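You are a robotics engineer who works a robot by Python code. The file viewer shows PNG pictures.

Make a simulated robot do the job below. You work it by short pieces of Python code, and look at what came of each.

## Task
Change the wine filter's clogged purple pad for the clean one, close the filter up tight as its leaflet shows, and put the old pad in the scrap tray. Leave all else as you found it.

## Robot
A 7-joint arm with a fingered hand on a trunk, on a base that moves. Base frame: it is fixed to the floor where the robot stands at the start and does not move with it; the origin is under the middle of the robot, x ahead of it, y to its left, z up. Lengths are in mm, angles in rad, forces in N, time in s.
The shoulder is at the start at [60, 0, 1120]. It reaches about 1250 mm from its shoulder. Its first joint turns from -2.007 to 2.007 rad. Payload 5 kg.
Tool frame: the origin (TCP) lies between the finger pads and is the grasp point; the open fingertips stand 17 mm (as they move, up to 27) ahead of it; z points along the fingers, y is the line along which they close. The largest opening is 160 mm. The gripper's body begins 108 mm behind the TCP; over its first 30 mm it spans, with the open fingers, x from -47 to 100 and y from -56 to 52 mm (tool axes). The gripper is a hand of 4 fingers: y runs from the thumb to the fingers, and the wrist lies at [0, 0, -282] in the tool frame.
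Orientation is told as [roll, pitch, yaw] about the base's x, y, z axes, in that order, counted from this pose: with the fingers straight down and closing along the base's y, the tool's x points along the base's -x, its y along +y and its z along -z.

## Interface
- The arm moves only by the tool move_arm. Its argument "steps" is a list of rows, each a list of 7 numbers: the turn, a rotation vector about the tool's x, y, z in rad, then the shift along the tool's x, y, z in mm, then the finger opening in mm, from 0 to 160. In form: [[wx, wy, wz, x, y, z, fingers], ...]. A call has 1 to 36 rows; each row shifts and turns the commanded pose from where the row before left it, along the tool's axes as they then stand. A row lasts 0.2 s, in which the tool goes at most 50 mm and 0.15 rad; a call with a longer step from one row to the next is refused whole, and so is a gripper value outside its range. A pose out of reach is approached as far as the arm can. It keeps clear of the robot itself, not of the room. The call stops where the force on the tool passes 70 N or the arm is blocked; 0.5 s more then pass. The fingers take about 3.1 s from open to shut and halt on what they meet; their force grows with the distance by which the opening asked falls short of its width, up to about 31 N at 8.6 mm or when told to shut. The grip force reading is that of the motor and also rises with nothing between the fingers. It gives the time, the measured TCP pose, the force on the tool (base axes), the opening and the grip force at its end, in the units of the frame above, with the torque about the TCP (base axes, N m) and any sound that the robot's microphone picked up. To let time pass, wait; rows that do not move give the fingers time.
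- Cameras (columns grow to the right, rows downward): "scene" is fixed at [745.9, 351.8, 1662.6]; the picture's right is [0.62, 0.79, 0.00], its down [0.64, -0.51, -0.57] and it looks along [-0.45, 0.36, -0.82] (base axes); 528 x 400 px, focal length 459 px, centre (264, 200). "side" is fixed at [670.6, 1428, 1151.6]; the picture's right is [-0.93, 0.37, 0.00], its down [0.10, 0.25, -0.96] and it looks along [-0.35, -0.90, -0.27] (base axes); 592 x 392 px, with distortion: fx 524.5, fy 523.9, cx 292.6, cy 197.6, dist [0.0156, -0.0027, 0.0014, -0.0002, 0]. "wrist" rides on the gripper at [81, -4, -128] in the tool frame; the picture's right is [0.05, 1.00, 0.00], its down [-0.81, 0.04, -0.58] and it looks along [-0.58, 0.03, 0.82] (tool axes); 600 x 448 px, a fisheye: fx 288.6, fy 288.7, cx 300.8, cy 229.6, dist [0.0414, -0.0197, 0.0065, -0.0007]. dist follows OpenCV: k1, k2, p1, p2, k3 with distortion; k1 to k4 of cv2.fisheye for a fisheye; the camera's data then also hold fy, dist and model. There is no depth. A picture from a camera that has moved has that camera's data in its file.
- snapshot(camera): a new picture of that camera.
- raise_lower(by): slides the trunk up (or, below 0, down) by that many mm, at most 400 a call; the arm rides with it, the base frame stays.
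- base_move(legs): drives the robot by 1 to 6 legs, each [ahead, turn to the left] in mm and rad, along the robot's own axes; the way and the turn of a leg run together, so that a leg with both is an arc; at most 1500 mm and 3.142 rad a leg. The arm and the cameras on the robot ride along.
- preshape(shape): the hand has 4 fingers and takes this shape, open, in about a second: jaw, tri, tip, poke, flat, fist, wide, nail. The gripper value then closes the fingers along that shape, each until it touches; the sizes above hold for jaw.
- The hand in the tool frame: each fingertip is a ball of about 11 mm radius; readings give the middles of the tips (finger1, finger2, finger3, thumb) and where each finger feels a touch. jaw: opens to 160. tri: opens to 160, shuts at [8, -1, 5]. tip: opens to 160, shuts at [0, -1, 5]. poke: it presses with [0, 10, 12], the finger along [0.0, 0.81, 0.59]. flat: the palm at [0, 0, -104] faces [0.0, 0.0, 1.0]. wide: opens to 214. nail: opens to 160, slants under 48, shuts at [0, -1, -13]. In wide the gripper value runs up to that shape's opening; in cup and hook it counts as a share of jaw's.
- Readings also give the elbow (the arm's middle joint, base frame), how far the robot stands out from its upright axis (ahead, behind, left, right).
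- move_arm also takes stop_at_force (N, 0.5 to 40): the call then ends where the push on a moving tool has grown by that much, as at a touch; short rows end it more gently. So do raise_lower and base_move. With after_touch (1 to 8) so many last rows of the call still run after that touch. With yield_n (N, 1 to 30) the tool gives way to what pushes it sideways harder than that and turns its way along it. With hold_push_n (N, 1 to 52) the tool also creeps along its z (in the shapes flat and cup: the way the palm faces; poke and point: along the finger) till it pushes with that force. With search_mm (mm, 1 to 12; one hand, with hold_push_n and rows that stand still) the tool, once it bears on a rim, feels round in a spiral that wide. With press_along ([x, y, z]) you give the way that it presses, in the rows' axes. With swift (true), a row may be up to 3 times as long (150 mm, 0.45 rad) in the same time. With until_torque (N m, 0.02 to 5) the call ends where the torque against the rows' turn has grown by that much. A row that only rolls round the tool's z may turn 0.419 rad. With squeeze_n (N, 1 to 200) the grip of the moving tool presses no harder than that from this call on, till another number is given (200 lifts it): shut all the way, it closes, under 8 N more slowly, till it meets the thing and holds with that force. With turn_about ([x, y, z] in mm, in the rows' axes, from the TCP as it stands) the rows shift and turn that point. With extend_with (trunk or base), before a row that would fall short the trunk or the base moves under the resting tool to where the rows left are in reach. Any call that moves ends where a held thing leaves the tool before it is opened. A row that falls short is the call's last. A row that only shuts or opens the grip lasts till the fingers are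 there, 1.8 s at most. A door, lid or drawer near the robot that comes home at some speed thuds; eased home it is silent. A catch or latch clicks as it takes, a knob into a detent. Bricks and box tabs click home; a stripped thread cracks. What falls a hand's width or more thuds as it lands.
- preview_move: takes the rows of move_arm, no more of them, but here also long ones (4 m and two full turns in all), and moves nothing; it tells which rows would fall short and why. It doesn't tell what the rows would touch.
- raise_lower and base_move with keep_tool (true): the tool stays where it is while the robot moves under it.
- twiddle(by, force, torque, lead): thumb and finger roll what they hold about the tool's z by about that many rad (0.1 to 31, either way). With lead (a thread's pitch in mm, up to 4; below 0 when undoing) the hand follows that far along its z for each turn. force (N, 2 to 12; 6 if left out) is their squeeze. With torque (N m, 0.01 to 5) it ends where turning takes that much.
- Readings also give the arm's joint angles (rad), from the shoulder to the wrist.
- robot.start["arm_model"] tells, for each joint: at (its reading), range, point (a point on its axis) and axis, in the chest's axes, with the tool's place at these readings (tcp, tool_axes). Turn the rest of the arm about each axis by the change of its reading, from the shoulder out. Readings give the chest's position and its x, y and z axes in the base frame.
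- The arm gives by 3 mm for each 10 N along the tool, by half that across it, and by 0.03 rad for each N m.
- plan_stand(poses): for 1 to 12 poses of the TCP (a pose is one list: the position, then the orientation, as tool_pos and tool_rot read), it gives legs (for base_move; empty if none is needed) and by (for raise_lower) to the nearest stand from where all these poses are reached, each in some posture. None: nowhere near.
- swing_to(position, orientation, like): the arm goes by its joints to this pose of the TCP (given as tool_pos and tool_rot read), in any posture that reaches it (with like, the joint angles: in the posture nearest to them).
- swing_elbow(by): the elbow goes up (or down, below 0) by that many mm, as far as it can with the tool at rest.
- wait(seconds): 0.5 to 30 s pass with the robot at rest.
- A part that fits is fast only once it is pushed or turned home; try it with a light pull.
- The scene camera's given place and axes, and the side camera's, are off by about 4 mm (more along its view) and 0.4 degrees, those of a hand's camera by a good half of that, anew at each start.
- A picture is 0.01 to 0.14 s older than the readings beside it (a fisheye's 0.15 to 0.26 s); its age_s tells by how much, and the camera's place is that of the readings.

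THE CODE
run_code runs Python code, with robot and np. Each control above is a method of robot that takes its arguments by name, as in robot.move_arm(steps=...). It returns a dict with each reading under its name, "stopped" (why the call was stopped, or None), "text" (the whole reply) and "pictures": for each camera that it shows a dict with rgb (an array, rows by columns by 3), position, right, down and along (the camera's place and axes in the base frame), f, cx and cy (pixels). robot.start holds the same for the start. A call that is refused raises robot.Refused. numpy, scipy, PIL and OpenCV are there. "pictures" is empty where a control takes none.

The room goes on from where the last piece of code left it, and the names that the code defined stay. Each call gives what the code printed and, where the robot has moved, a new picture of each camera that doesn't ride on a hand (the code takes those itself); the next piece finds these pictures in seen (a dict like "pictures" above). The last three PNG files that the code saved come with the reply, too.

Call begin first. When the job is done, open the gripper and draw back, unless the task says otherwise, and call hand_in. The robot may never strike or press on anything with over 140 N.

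Request:
begin()

```text
The code runs in /workdir/runs/start0.
time_s: 0.0
tool_pos: [15.0, 737.5, 1063.2]
tool_rot: [0.0, 0.0, 0.001]
contact_force: [-0.4, -0.9, -0.6]
wrist_torque: [-0.05, 0.04, -0.01]
gripper_width: 160.4
grasp_force: 0.0
shape: jaw
fingertips: [[29.1, 90.0, 6.7], [0.4, 90.8, 7.5], [-29.9, 90.0, 7.1], [0.0, -91.3, 4.2]]
joint angles: [-1.391, 0.599, 0.363, 1.466, -0.225, 1.117, 0.223]
elbow: [100.0, 312.6, 1510.0]
trunk travel left (down, up): [-475.0, 515.0]
robot x, y, heading: [1.0, 0.9, 0.003]
stands out: [310.0, 310.0, 839.0, 350.0]
chest position: [0.7, 0.6, 1120.3]
chest axes: [[1.0, 0.0, 0.0], [0.0, 1.0, -0.0004], [0.0, 0.0004, 1.0]]
at 0 s; pictures: scene, side
```

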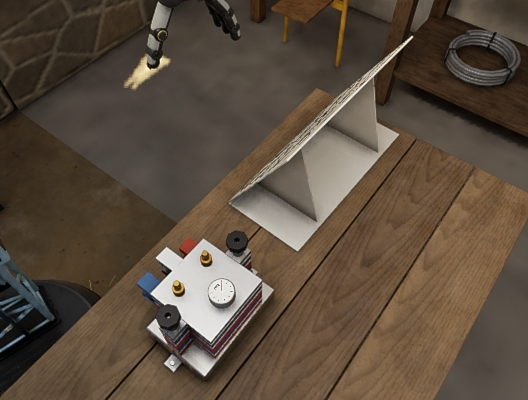

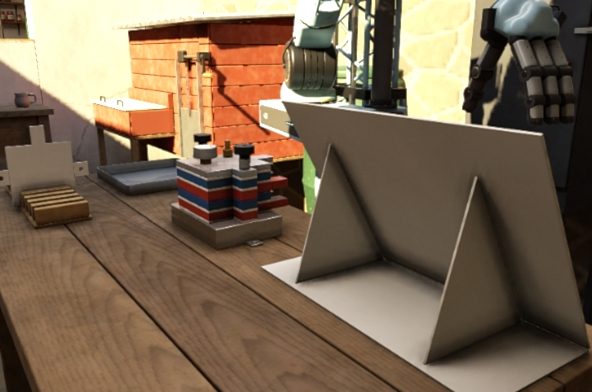

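```python
import numpy as np, cv2
from PIL import Image
s=robot.start
for k,v in s.items():
    if k not in('pictures','text'): print(k,v)
for c,p in s['pictures'].items():
    print(c,{k:v for k,v in p.items() if k!='rgb'})
r=robot.snapshot(camera='wrist')
print(r.keys())
p=r['pictures']['wrist']
print({k:v for k,v in p.items() if k!='rgb'})
Image.fromarray(p['rgb']).save('w.png')
for c in ['scene','side']:
    im=Image.fromarray(s['pictures'][c]['rgb']); im.resize((im.width*3,im.height*3),Image.LANCZOS).save(c+'.png')
```

```text
stopped None
time_s 0.0
tool_pos [15.0, 737.5, 1063.2]
tool_rot [0.0, 0.0, 0.001]
contact_force [-0.4, -0.9, -0.6]
wrist_torque [-0.05, 0.04, -0.01]
gripper_width 160.4
grasp_force 0.0
shape jaw
fingertips [[29.1, 90.0, 6.7], [0.4, 90.8, 7.5], [-29.9, 90.0, 7.1], [0.0, -91.3, 4.2]]
joint angles [-1.391, 0.599, 0.363, 1.466, -0.225, 1.117, 0.223]
elbow [100.0, 312.6, 1510.0]
trunk travel left (down, up) [-475.0, 515.0]
robot x, y, heading [1.0, 0.9, 0.003]
stands out [310.0, 310.0, 839.0, 350.0]
chest position [0.7, 0.6, 1120.3]
chest axes [[1.0, 0.0, 0.0], [0.0, 1.0, -0.0004], [0.0, 0.0004, 1.0]]
arm_model {'at': [-1.39068, 0.59812, 0.3625, 1.46625, -0.22462, 1.11788, 0.22288], 'range': [[-1.95477, 1.95477], [-0.31416, 2.70526], [-2.56563, 2.56563], [0.03491, 2.56563], [-2.86234, 2.86234], [-2.00713, 2.00713], [-3.00197, 3.00197]], 'point': [[60.0, -0.4, -99.9], [60.0, -0.4, 0.1], [75.1, 82.5, 123.9], [101.2, 311.6, 390.0], [77.2, 461.0, 363.4], [14.9, 735.8, 226.5], [14.9, 735.9, 156.5]], 'axis': [[0.0, 0.0004, -1.0], [-0.9838, 0.1791, 0.0001], [0.1008, 0.5536, 0.8266], [-0.9724, -0.121, 0.1997], [-0.1989, 0.8772, -0.4371], [-0.9752, -0.2215, -0.0008], [0.0006, 0.0008, -1.0]], 'slides': [False, False, False, False, False, False, False], 'tcp':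 [15.0, 736.1, -55.2], 'tool_axes': [[-1.0, -0.0005, -0.0006], [-0.0005, 1.0, 0.0008], [0.0006, 0.0008, -1.0]]}
scene {'position': array([ 745.9,  351.8, 1662.6]), 'right': array([0.6191, 0.7853, 0.    ]), 'down': array([ 0.6427, -0.5067, -0.5746]), 'along': array([-0.4512,  0.3557, -0.8184]), 'f': 459.3, 'cx': 264.0, 'cy': 200.0, 'age_s': 0.038}
wrist {'position': array([ -64.9,  731.8, 1191.5]), 'right': array([-0.0516,  0.9986,  0.001 ]), 'down': array([0.8154, 0.0415, 0.5774]), 'along': array([ 0.5766,  0.0307, -0.8164]), 'f': 288.6, 'cx': 300.8, 'cy': 229.6, 'fy': 288.7, 'dist': array([ 0.0414, -0.0197,  0.0065, -0.0007]), 'model': 'fisheye', 'age_s': 0.22}
side {'position': array([ 670.6, 1428. , 1151.6]), 'right': array([-0.9309,  0.3654,  0.    ]), 'down': array([ 0.0985,  0.2509, -0.963 ]), 'along': array([-0.3518, -0.8964, -0.2695]), 'f': 524.5, 'cx': 292.6, 'cy': 197.6, 'fy': 523.9, 'dist': array([ 0.0156, -0.0027,  0.0014, -0.0002,  0.    ]), 'model': 'radial', 'age_s': 0.038}
dict_keys(['stopped', 'text', 'taken', 'pictures'])
{'position': array([ -64.9,  731.8, 1191.5]), 'right': array([-0.0516,  0.9986,  0.001 ]), 'down': array([0.8154, 0.0415, 0.5774]), 'along': array([ 0.5766,  0.0307, -0.8164]), 'f': 288.6, 'cx': 300.8, 'cy': 229.6, 'fy': 288.7, 'dist': array([ 0.0414, -0.0197,  0.0065, -0.0007]), 'model': 'fisheye', 'age_s': 0.22}
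at 0 s; pictures: w.png, scene.png, side.png
```

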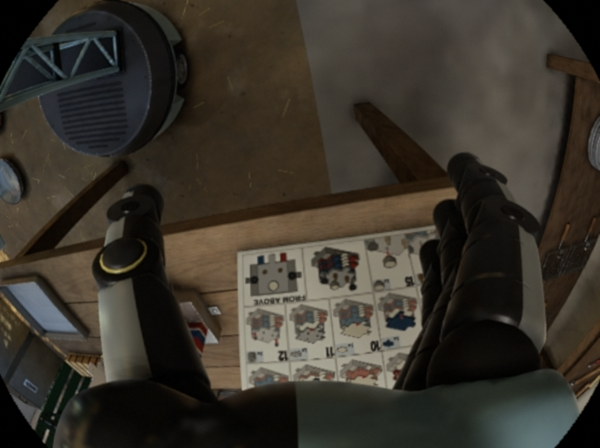

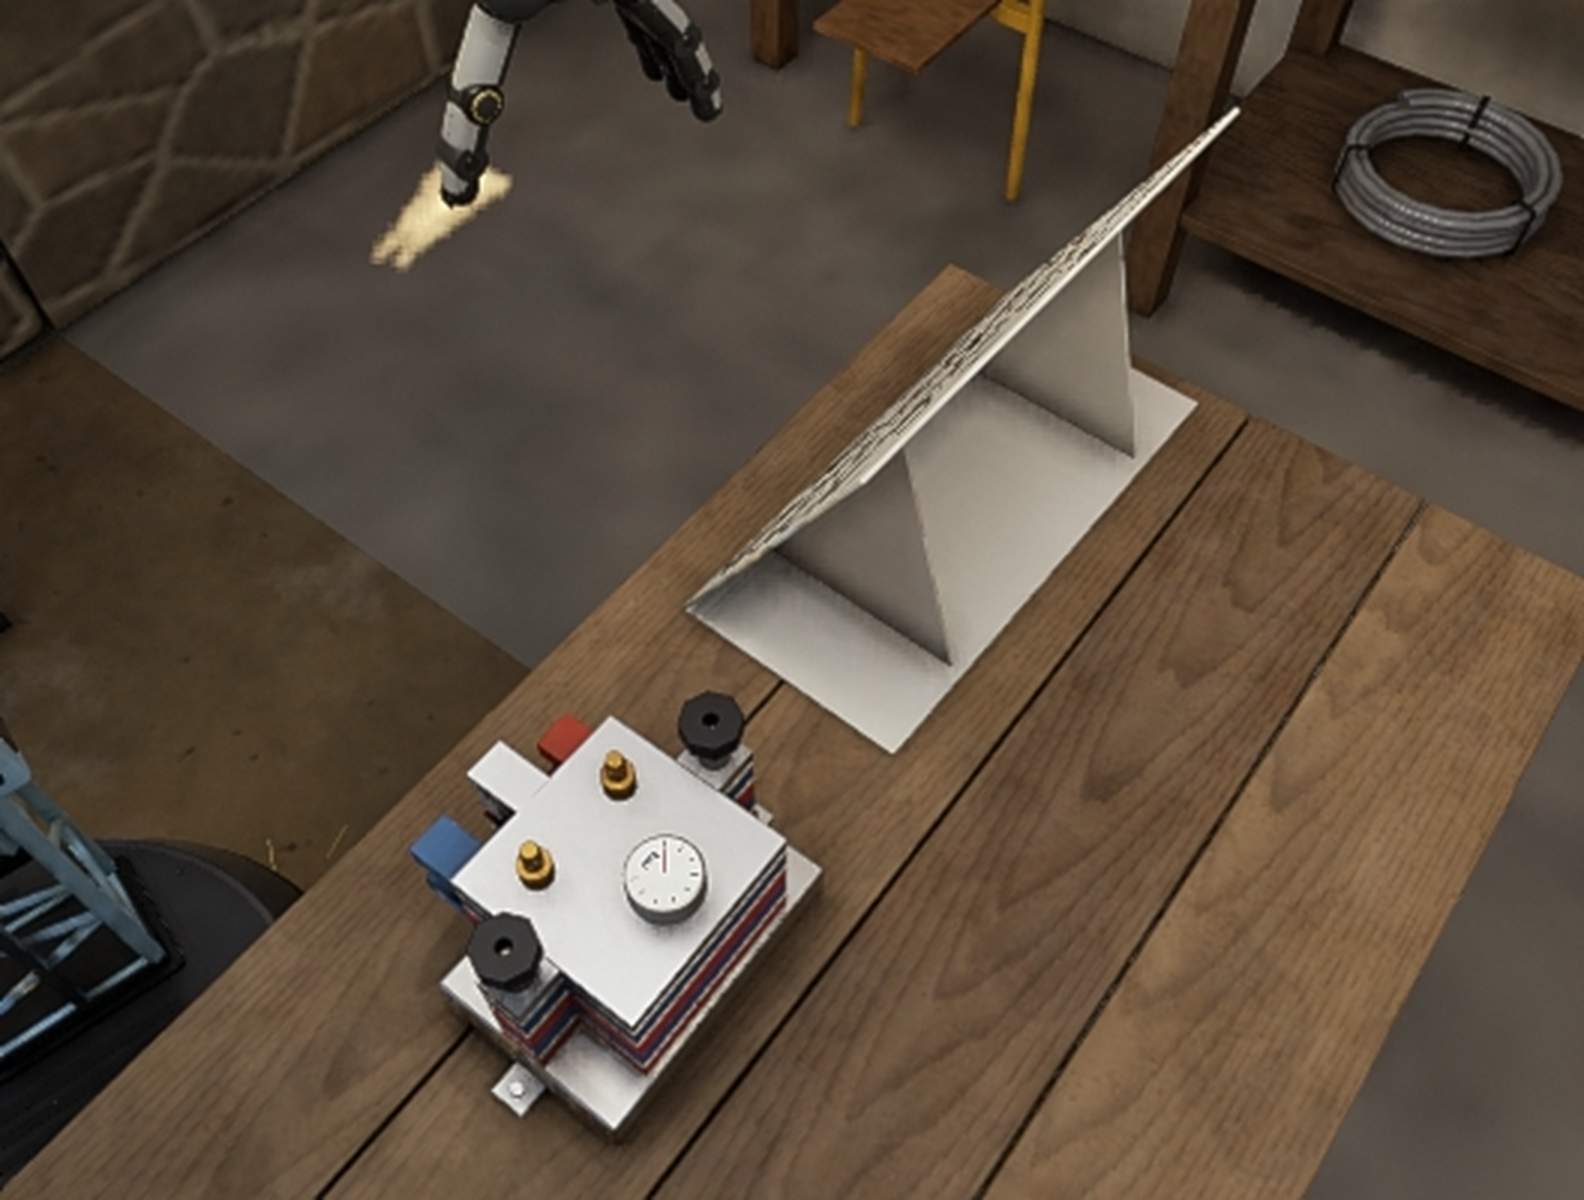

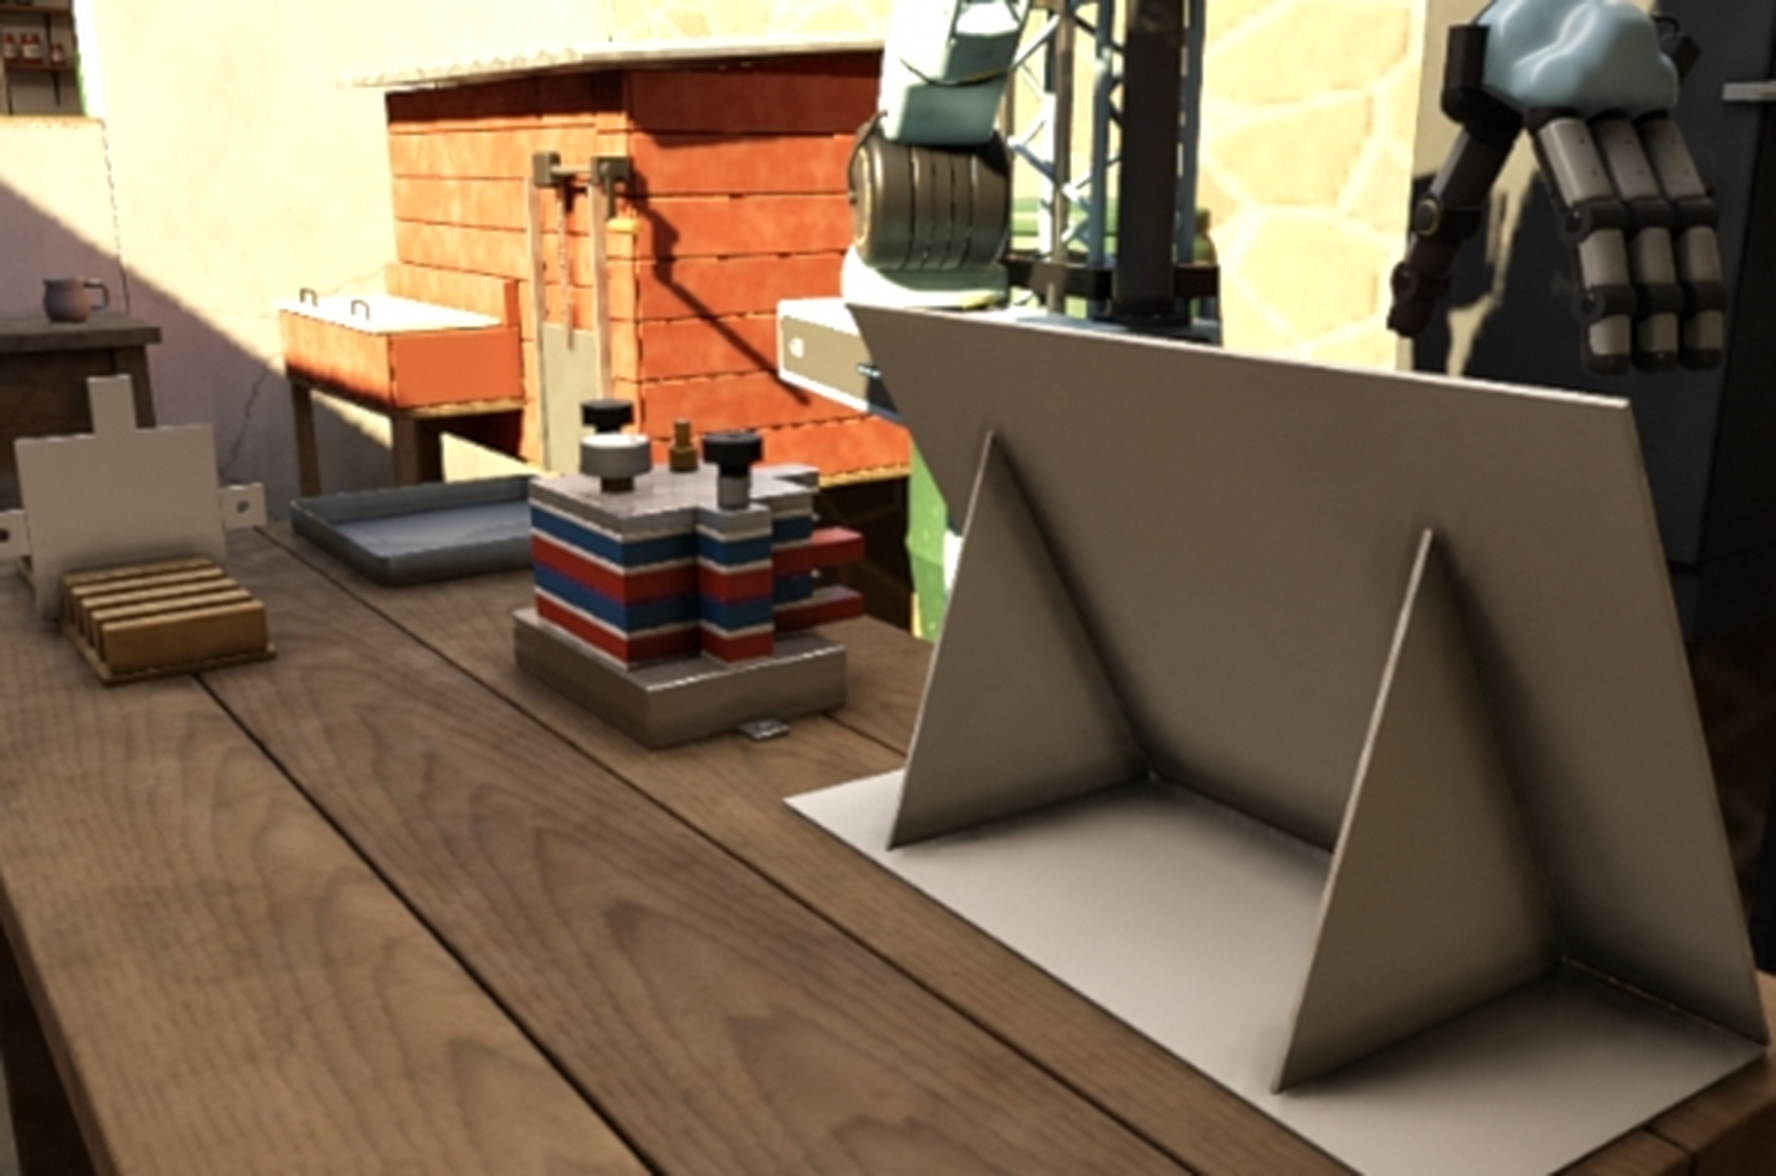

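```python
from scipy.spatial.transform import Rotation as Rot
import time, pickle
R0=np.diag([-1.,1,-1])
def rpy2R(rpy): return Rot.from_euler('xyz',rpy).as_matrix()@R0
def R2rpy(R): return Rot.from_matrix(R@R0.T).as_euler('xyz')
def camR(p): return np.array([p['right'],p['down'],p['along']],float)
def camK(p): return np.array([[p['f'],0,p['cx']],[0,p.get('fy',p['f']),p['cy']],[0,0,1.]])
def ray(p,uv):
    uv=np.array(uv,float).reshape(1,1,2)
    m=p.get('model')
    if m=='fisheye':
        x=(uv[0,0,0]-p['cx'])/p['f']; y=(uv[0,0,1]-p['cy'])/p['fy']
        td=np.hypot(x,y); t=td; k=p['dist']
        for i in range(30): t=td/(1+k[0]*t**2+k[1]*t**4+k[2]*t**6+k[3]*t**8)
        d=np.array([x/td*np.sin(t),y/td*np.sin(t),np.cos(t)])
    elif m=='radial':
        n=cv2.undistortPoints(uv,camK(p),np.array(p['dist']))[0,0]; d=np.array([n[0],n[1],1])
    else:
        d=np.array([(uv[0,0,0]-p['cx'])/p['f'],(uv[0,0,1]-p['cy'])/p['f'],1])
    d=camR(p).T@d
    return np.array(p['position'],float),d/np.linalg.norm(d)
def proj(p,X):
    X=np.atleast_2d(np.array(X,float)); c=(X-p['position'])@camR(p).T
    m=p.get('model')
    if m=='fisheye':
        r=np.hypot(c[:,0],c[:,1])+1e-12; t=np.arctan2(r,c[:,2]); k=p['dist']
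        td=t*(1+k[0]*t**2+k[1]*t**4+k[2]*t**6+k[3]*t**8)
        return np.c_[p['cx']+p['f']*td*c[:,0]/r,p['cy']+p['fy']*td*c[:,1]/r]
    x=c[:,0]/c[:,2]; y=c[:,1]/c[:,2]
    if m=='radial':
        k1,k2,p1,p2,k3=p['dist']; r2=x*x+y*y; g=1+k1*r2+k2*r2**2+k3*r2**3
        x,y=x*g+2*p1*x*y+p2*(r2+2*x*x), y*g+p1*(r2+2*y*y)+2*p2*x*y
    return np.c_[p['cx']+p['f']*x,p['cy']+p.get('fy',p['f'])*y]
def tri(obs):
    A=np.zeros((3,3));b=np.zeros(3);rs=[]
    for p,uv in obs:
        o,d=ray(p,uv); M=np.eye(3)-np.outer(d,d); A+=M;b+=M@o; rs.append((o,M))
    X=np.linalg.solve(A,b)
    return X.round(1),[round(float(np.linalg.norm(M@(X-o))),1) for o,M in rs]
def onz(p,uv,z):
    o,d=ray(p,uv); return (o+d*(z-o[2])/d[2]).round(1)
S0=s['pictures']['scene']; D0=s['pictures']['side']; W0=p
def u3(x,y): return ((x+.5)/3-.5,(y+.5)/3-.5)
print('knob L',tri([(S0,u3(710,720)),(D0,u3(733,436))]))
print('knob R',tri([(S0,u3(503,947)),(D0,u3(607,402))]))
print('gauge',tri([(S0,u3(665,873)),(D0,u3(615,440))]))
print('top corner',tri([(S0,u3(786,843)),(D0,u3(624,517))]))
print('top corner2',tri([(S0,u3(632,1026)),(D0,u3(530,480))]))
print('base corner',tri([(S0,u3(822,871)),(D0,u3(648,688))]))
print('stand corner',tri([(S0,u3(893,753)),(D0,u3(785,801))]))
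print('stand top1',tri([(S0,u3(863,483)),(D0,u3(850,306))]))
print('stand top2',tri([(S0,u3(1238,110)),(D0,u3(1629,402))]))
print('foot',tri([(S0,u3(516,1089)),(D0,u3(516,1089))]))
print('stand bot2',onz(D0,u3(1768,1050),800),onz(S0,u3(687,608),800))
```

```text
knob L (array([416.1, 554.4, 994.9]), [2.9, 2.9])
knob R (array([456.6, 395.3, 994. ]), [2.3, 2.3])
gauge (array([470.7, 484.3, 984.2]), [2.6, 2.6])
top corner (array([483.3, 554.7, 951.4]), [1.5, 1.5])
top corner2 (array([515.5, 428.5, 951.6]), [1.8, 1.8])
base corner (array([479.3, 587. , 858.3]), [3.0, 3.0])
stand corner (array([430.7, 690.5, 822.7]), [4.0, 4.0])
stand top1 (array([ 390.4,  682.1, 1080.4]), [3.4, 3.4])
stand top2 (array([ 300.6, 1086.3, 1086.4]), [5.1, 5.1])
foot (array([457.7, 380.4, 523.1]), [95.0, 95.0])
stand bot2 [ 126.4 1029.9  800. ] [225.4 659.2 800. ]
at 0 s; pictures: none, as the robot has not moved
```

```python
last=dict(robot.start)
def upd(r):
    global last
    if 'tool_pos' in r: last=r
    return r
def P(): return np.array(last['tool_pos'],float)
def RR(): return rpy2R(last['tool_rot'])
G=160.
def st(r=None):
    r=r or last
    print({k:r.get(k) for k in ['stopped','time_s','tool_pos','tool_rot','contact_force','wrist_torque','gripper_width','grasp_force']}, {k:v for k,v in r.items() if 'sound' in k or 'touch' in k or 'hear' in k})
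def rows_to(pos,R,g,p0=None,Ra=None,step=40,ang=0.12,n=None):
    p0=P() if p0 is None else p0; Ra=RR() if Ra is None else Ra
    pos=np.array(pos,float); rv=Rot.from_matrix(Ra.T@R).as_rotvec()
    n=n or max(1,int(np.ceil(max(np.linalg.norm(pos-p0)/step,np.linalg.norm(rv)/ang))))
    rows=[];Rc=Ra.copy();dR=Rot.from_rotvec(rv/n).as_matrix()
    for i in range(n):
        rows.append([*map(float,rv/n),*map(float,Rc.T@((pos-p0)/n)),float(g)]); Rc=Rc@dR
    return rows
def goto(pos,R=None,g=None,step=40,ang=0.12,**kw):
    global G
    if g is not None: G=g
    R=RR() if R is None else R
    rows=rows_to(pos,R,G,step=step,ang=ang)
    for i in range(0,len(rows),36):
        r=upd(robot.move_arm(steps=rows[i:i+36],**kw))
        if r['stopped']: print('STOP',r['stopped']); break
    return r
def prev(pos,R):
    r=robot.preview_move(steps=rows_to(pos,R,G,n=12)); print(r['text'])
shots={}
def snap(name,cam='wrist',scale=2,rot=0,crop=None):
    p=robot.snapshot(camera=cam)['pictures'][cam]; p=dict(p); p['tool']=(P(),RR()); shots[name]=p
    show(p,name,scale,rot,crop); return p
def show(p,name,scale=2,rot=0,crop=None,gamma=1.0):
    a=p['rgb']
    if gamma!=1: a=(255*(a/255.)**gamma).astype(np.uint8)
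    im=Image.fromarray(a)
    if crop: im=im.crop(crop)
    im=im.resize((int(im.width*scale),int(im.height*scale)),Image.BICUBIC)
    if rot: im=im.rotate(rot,expand=True)
    im.save(name+'.png')
CAMP=np.array([81,-4,-128.])
TH=np.arctan2(0.241,0.970)
eu=np.array([np.cos(TH),np.sin(TH),0]); ev=np.array([-np.sin(TH),np.cos(TH),0]); ez=np.array([0,0,1.])
def frame(z,y):
    z=np.array(z,float);z/=np.linalg.norm(z);y=np.array(y,float);y-=z*(y@z);y/=np.linalg.norm(y)
    return np.c_[np.cross(y,z),y,z]
a=np.radians(25)
Rl=frame(eu*np.sin(a)-ez*np.cos(a),ev)
nl=-eu*np.cos(np.radians(30))+ez*np.sin(np.radians(30))
Lc=np.array([272,865,952.])
tp=Lc+nl*290-Rl@CAMP
print(tp)
prev(tp,Rl)
```

```text
[ 151.04229646  839.06923188 1015.22468246]
every row is in reach
fingertips at the last pose, as now bent (base frame): [[106.0, 920.0, 998.0], [132.0, 926.0, 1010.0], [159.0, 933.0, 1023.0], [175.0, 749.0, 1013.0]]
at 0 s; pictures: scene, side
```

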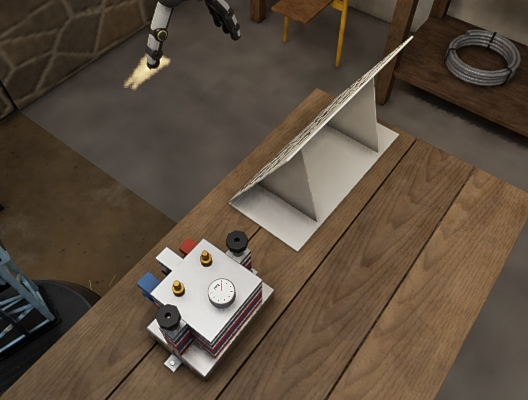

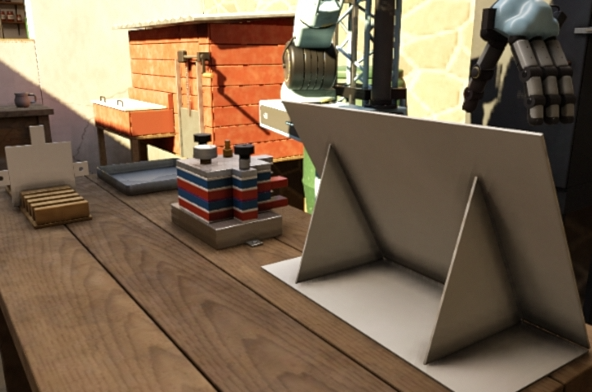

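```python
upd(robot.preshape(shape='wide')); G=214
goto(tp,Rl); st()
snap('l0',rot=180,scale=2.5)
```

```text
{'stopped': None, 'time_s': 2.5, 'tool_pos': [150.2, 838.8, 1015.1], 'tool_rot': [-0.005, -0.436, 0.246], 'contact_force': [-0.4, 0.1, 0.1], 'wrist_torque': [0.02, -0.01, 0.04], 'gripper_width': 212.6, 'grasp_force': 0.0} {}
at 3 s; pictures: scene, side, l0.png
```

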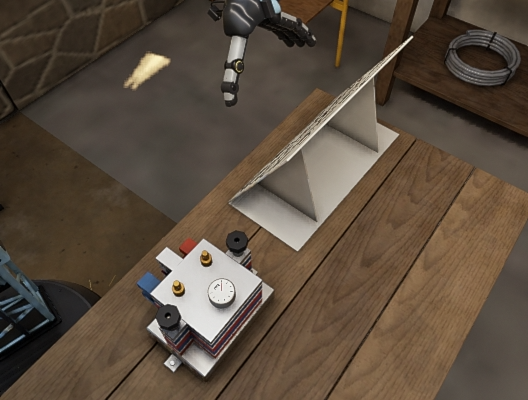

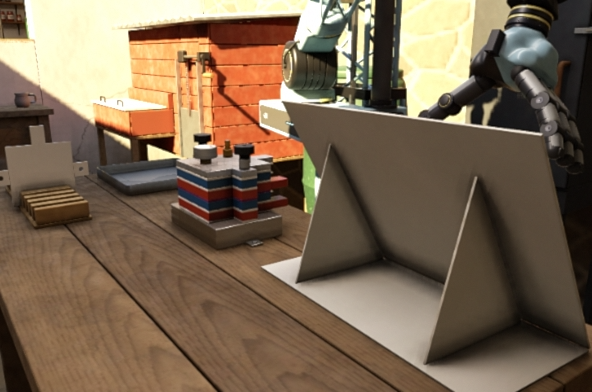

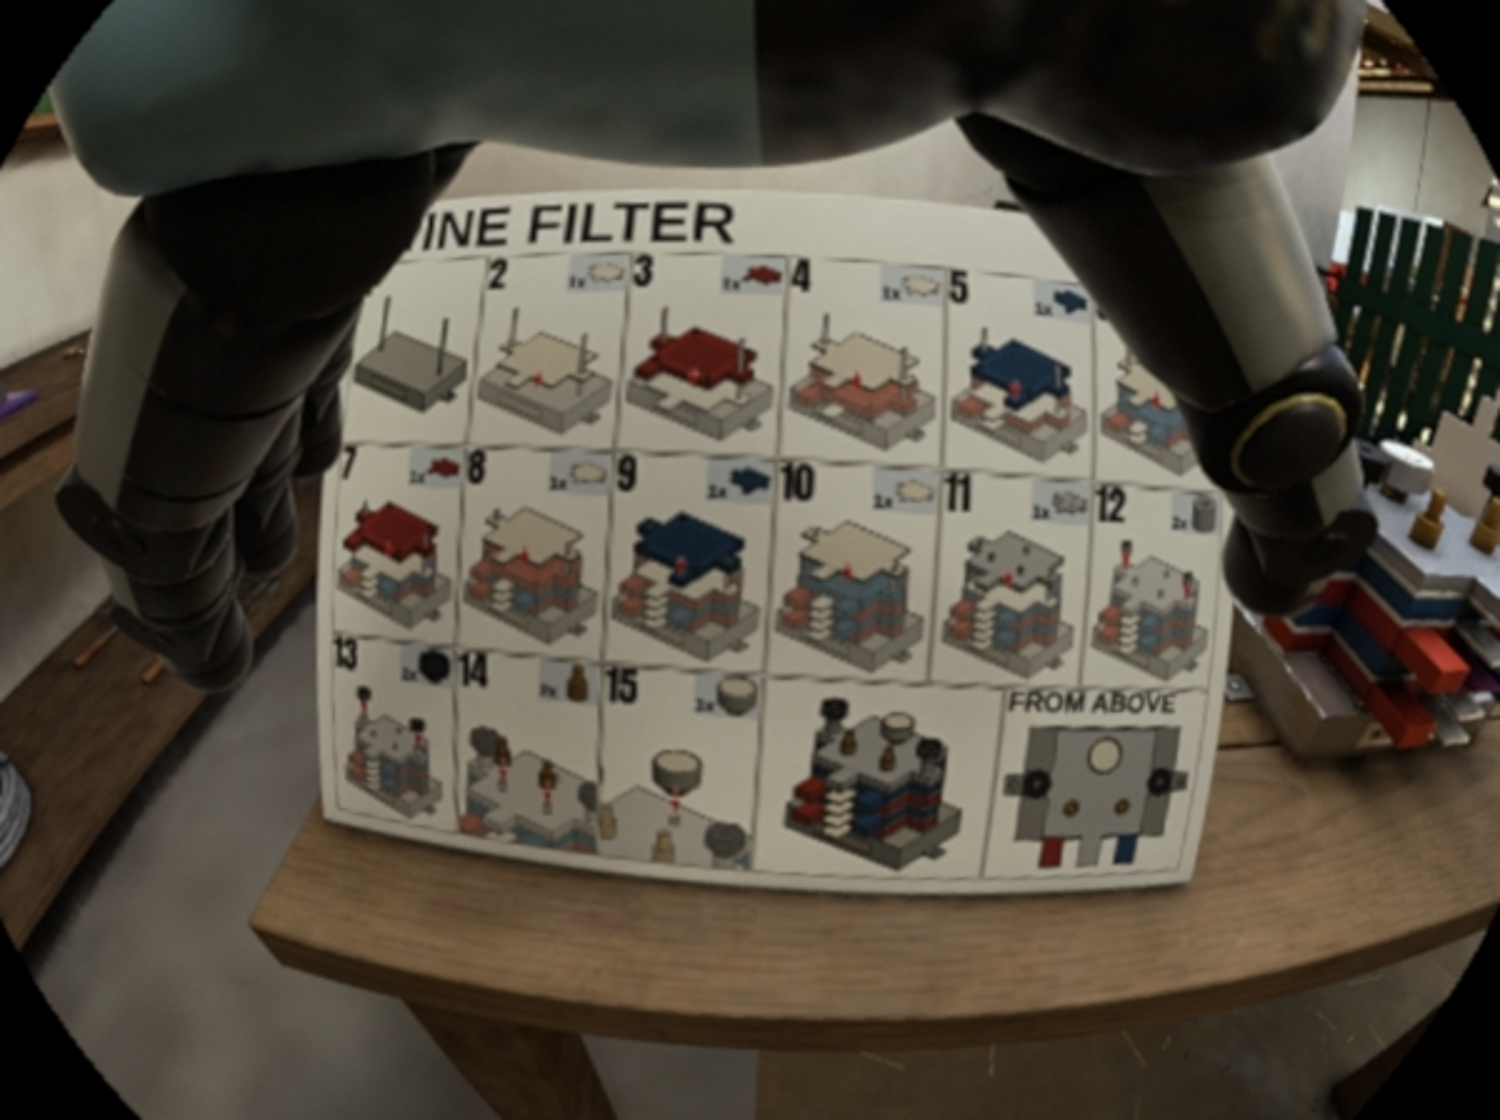

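```python
lup=eu*0.5+ez*np.sqrt(.75)
def rect(p,name,c=Lc,w=430,h=320,s=3.5,ax=-ev,ay=lup,gamma=1):
    xs=(np.arange(int(w*s))/s-w/2); ys=(h/2-np.arange(int(h*s))/s)
    X=c+xs[None,:,None]*ax+ys[:,None,None]*ay
    uv=proj(p,X.reshape(-1,3)).reshape(len(ys),len(xs),2).astype(np.float32)
    im=cv2.remap(p['rgb'],uv[...,0],uv[...,1],cv2.INTER_CUBIC)
    if gamma!=1: im=(255*(im/255.)**gamma).astype(np.uint8)
    if name: Image.fromarray(im).save(name+'.png')
    return im
for nm,dx,dy in [('l1',120,70),('l2',120,-50),('l3',-110,70)]:
    c=Lc-ev*dx+lup*dy
    goto(c+nl*225-Rl@CAMP,Rl); st()
    p=robot.snapshot(camera='wrist')['pictures']['wrist']; shots[nm]=p
    rect(p,nm,c=c,w=260,h=200,s=5)
```

```text
{'stopped': None, 'time_s': 3.9, 'tool_pos': [268.6, 744.4, 1045.1], 'tool_rot': [0.005, -0.438, 0.243], 'contact_force': [-1.2, 0.3, 0.1], 'wrist_torque': [0.01, -0.02, 0.0], 'gripper_width': 212.6, 'grasp_force': 0.1} {}
{'stopped': None, 'time_s': 5.3, 'tool_pos': [209.5, 730.0, 936.4], 'tool_rot': [-0.002, -0.434, 0.246], 'contact_force': [-0.2, 0.8, -0.1], 'wrist_torque': [0.0, -0.03, 0.0], 'gripper_width': 212.6, 'grasp_force': 0.1} {}
{'stopped': None, 'time_s': 7.6, 'tool_pos': [212.5, 967.0, 1044.6], 'tool_rot': [0.003, -0.435, 0.239], 'contact_force': [0.4, -0.2, 0.1], 'wrist_torque': [0.01, 0.0, 0.0], 'gripper_width': 212.6, 'grasp_force': 0.1} {}
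at 8 s; pictures: scene, side, l1.png, l2.png, l3.png
```

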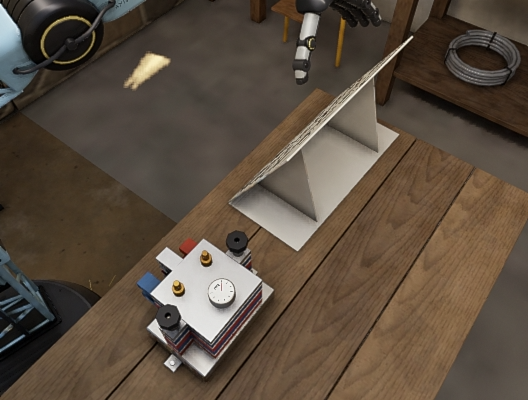

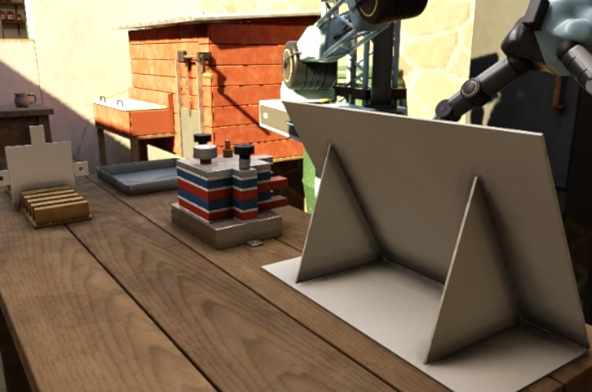

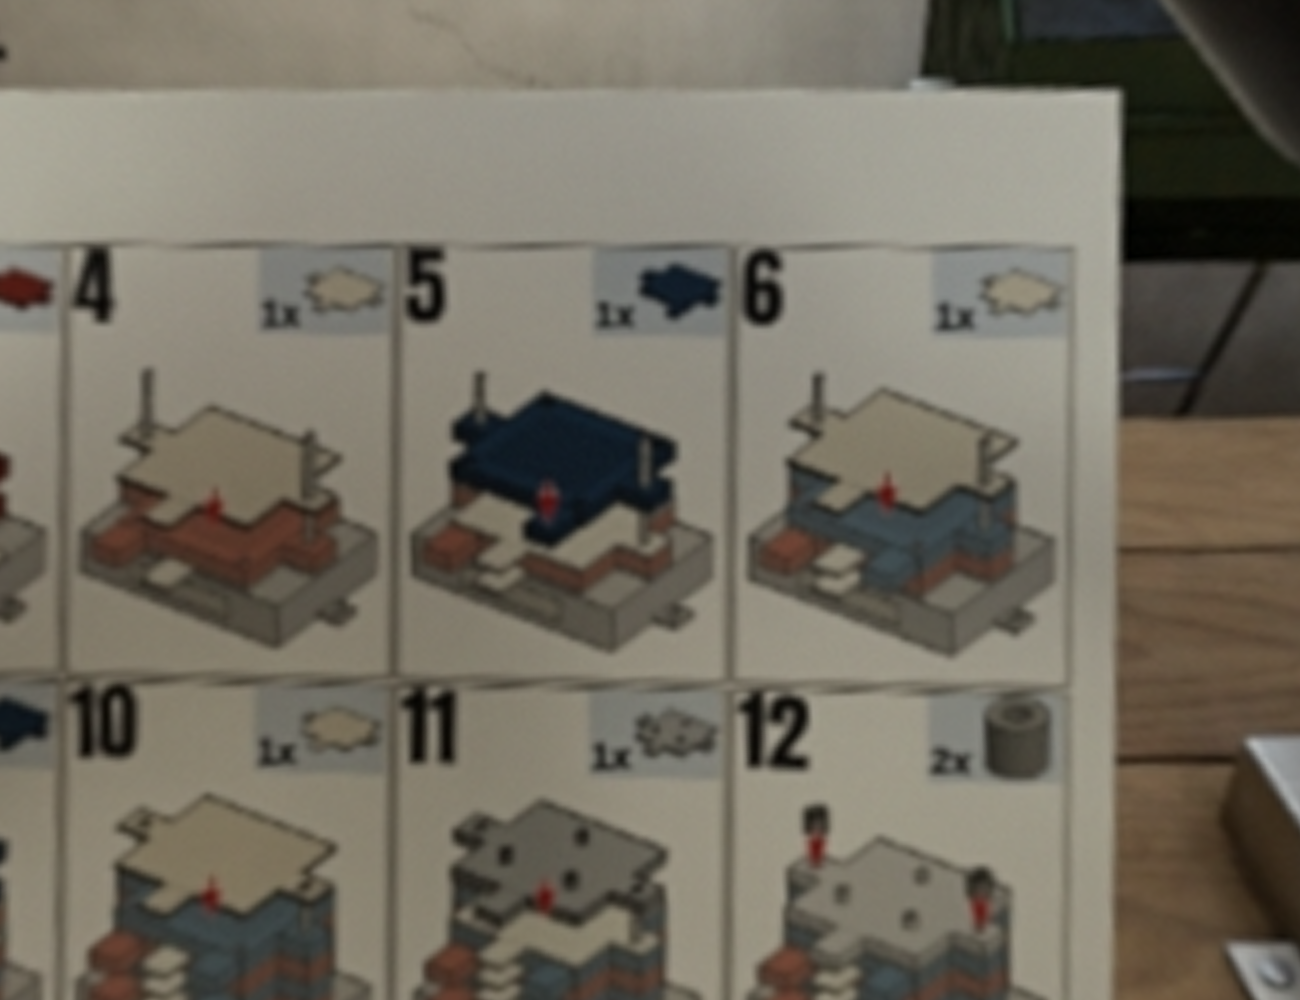

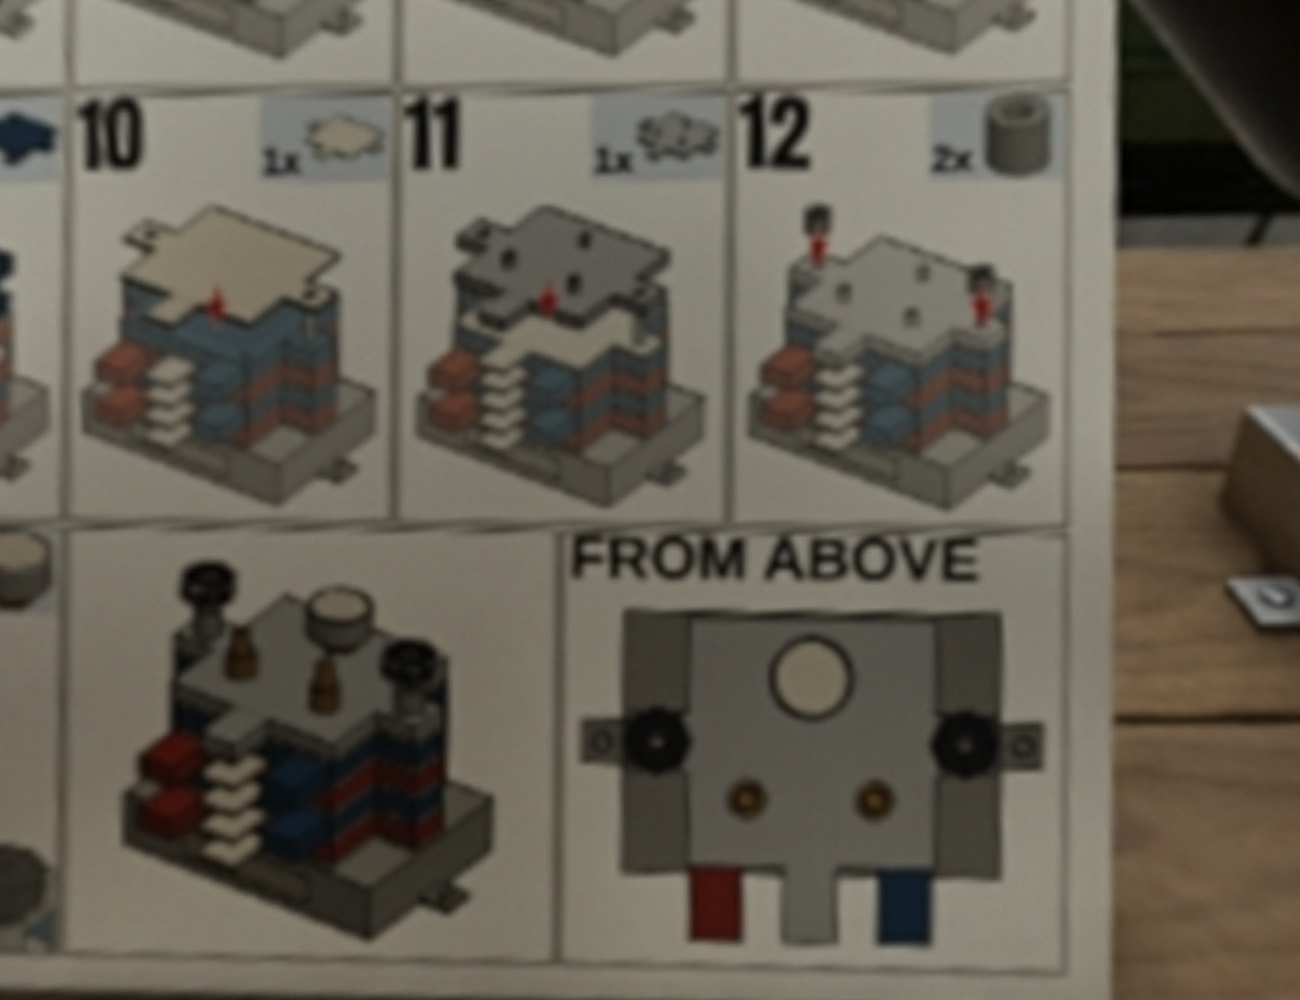

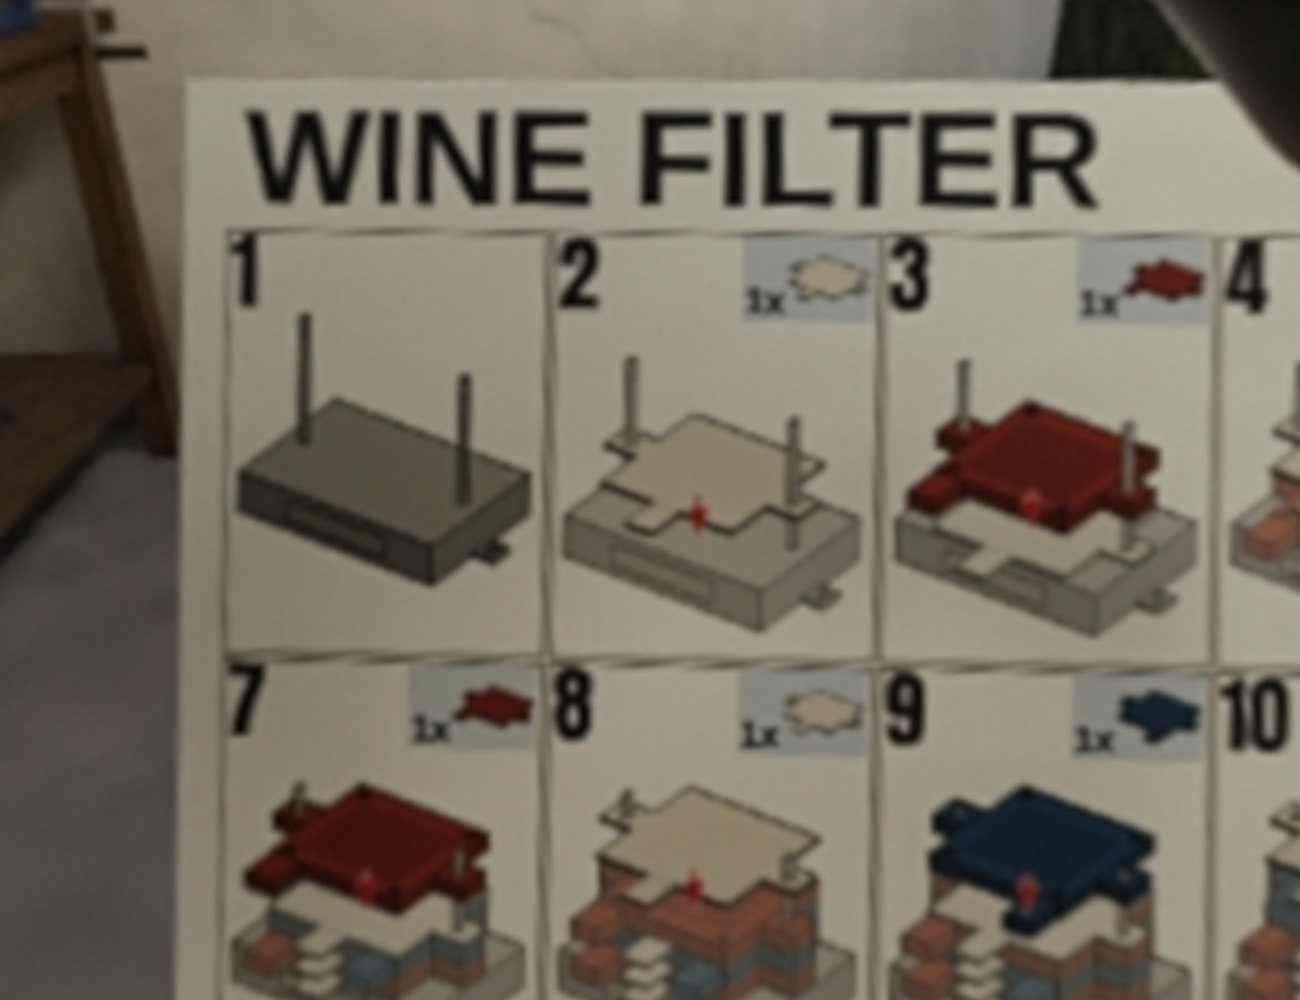

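```python
def T(u,v,z): return eu*u+ev*v+ez*z
def toT(X): X=np.array(X,float); return np.array([X@eu,X@ev,X[2]]).round(1)
def Rt(pitch,yaw=0):
    # tool z tilted from straight down toward +u by pitch (deg); then yawed about the vertical (deg)
    a=np.radians(pitch)
    return Rot.from_euler('z',np.radians(yaw)).as_matrix()@frame(eu*np.sin(a)-ez*np.cos(a),ev)
LOOK=np.array([-0.58,0.03,0.82]);LOOK/=np.linalg.norm(LOOK)
def campose(target,dist,R): return np.array(target)-R@LOOK*dist-R@CAMP
print(toT(P()))
goto(P()+nl*80+ez*40); 
F=T(537,356,920)
tp=campose(F,300,Rt(25)); print(toT(tp))
goto(tp+ez*110,Rt(25)); goto(tp); st()
snap('f1',rot=180,scale=2.5)
tp=campose(F,330,Rt(-20)); print(toT(tp))
goto(tp,Rt(-20)); st()
snap('f2',rot=180,scale=2.5)
```

```text
[ 439.4  887.2 1044.6]
[404.1 351.  986.9]
{'stopped': None, 'time_s': 13.4, 'tool_pos': [306.6, 439.1, 986.1], 'tool_rot': [0.001, -0.445, 0.242], 'contact_force': [-0.2, 0.6, 1.3], 'wrist_torque': [0.06, -0.01, 0.02], 'gripper_width': 212.6, 'grasp_force': 0.0} {}
[ 482.5  350.1 1090.2]
{'stopped': None, 'time_s': 15.2, 'tool_pos': [385.4, 457.3, 1091.3], 'tool_rot': [0.005, 0.349, 0.251], 'contact_force': [-0.5, -0.6, -0.1], 'wrist_torque': [0.06, -0.04, -0.02], 'gripper_width': 212.6, 'grasp_force': 0.0} {}
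at 15 s; pictures: scene, side, f1.png, f2.png
```

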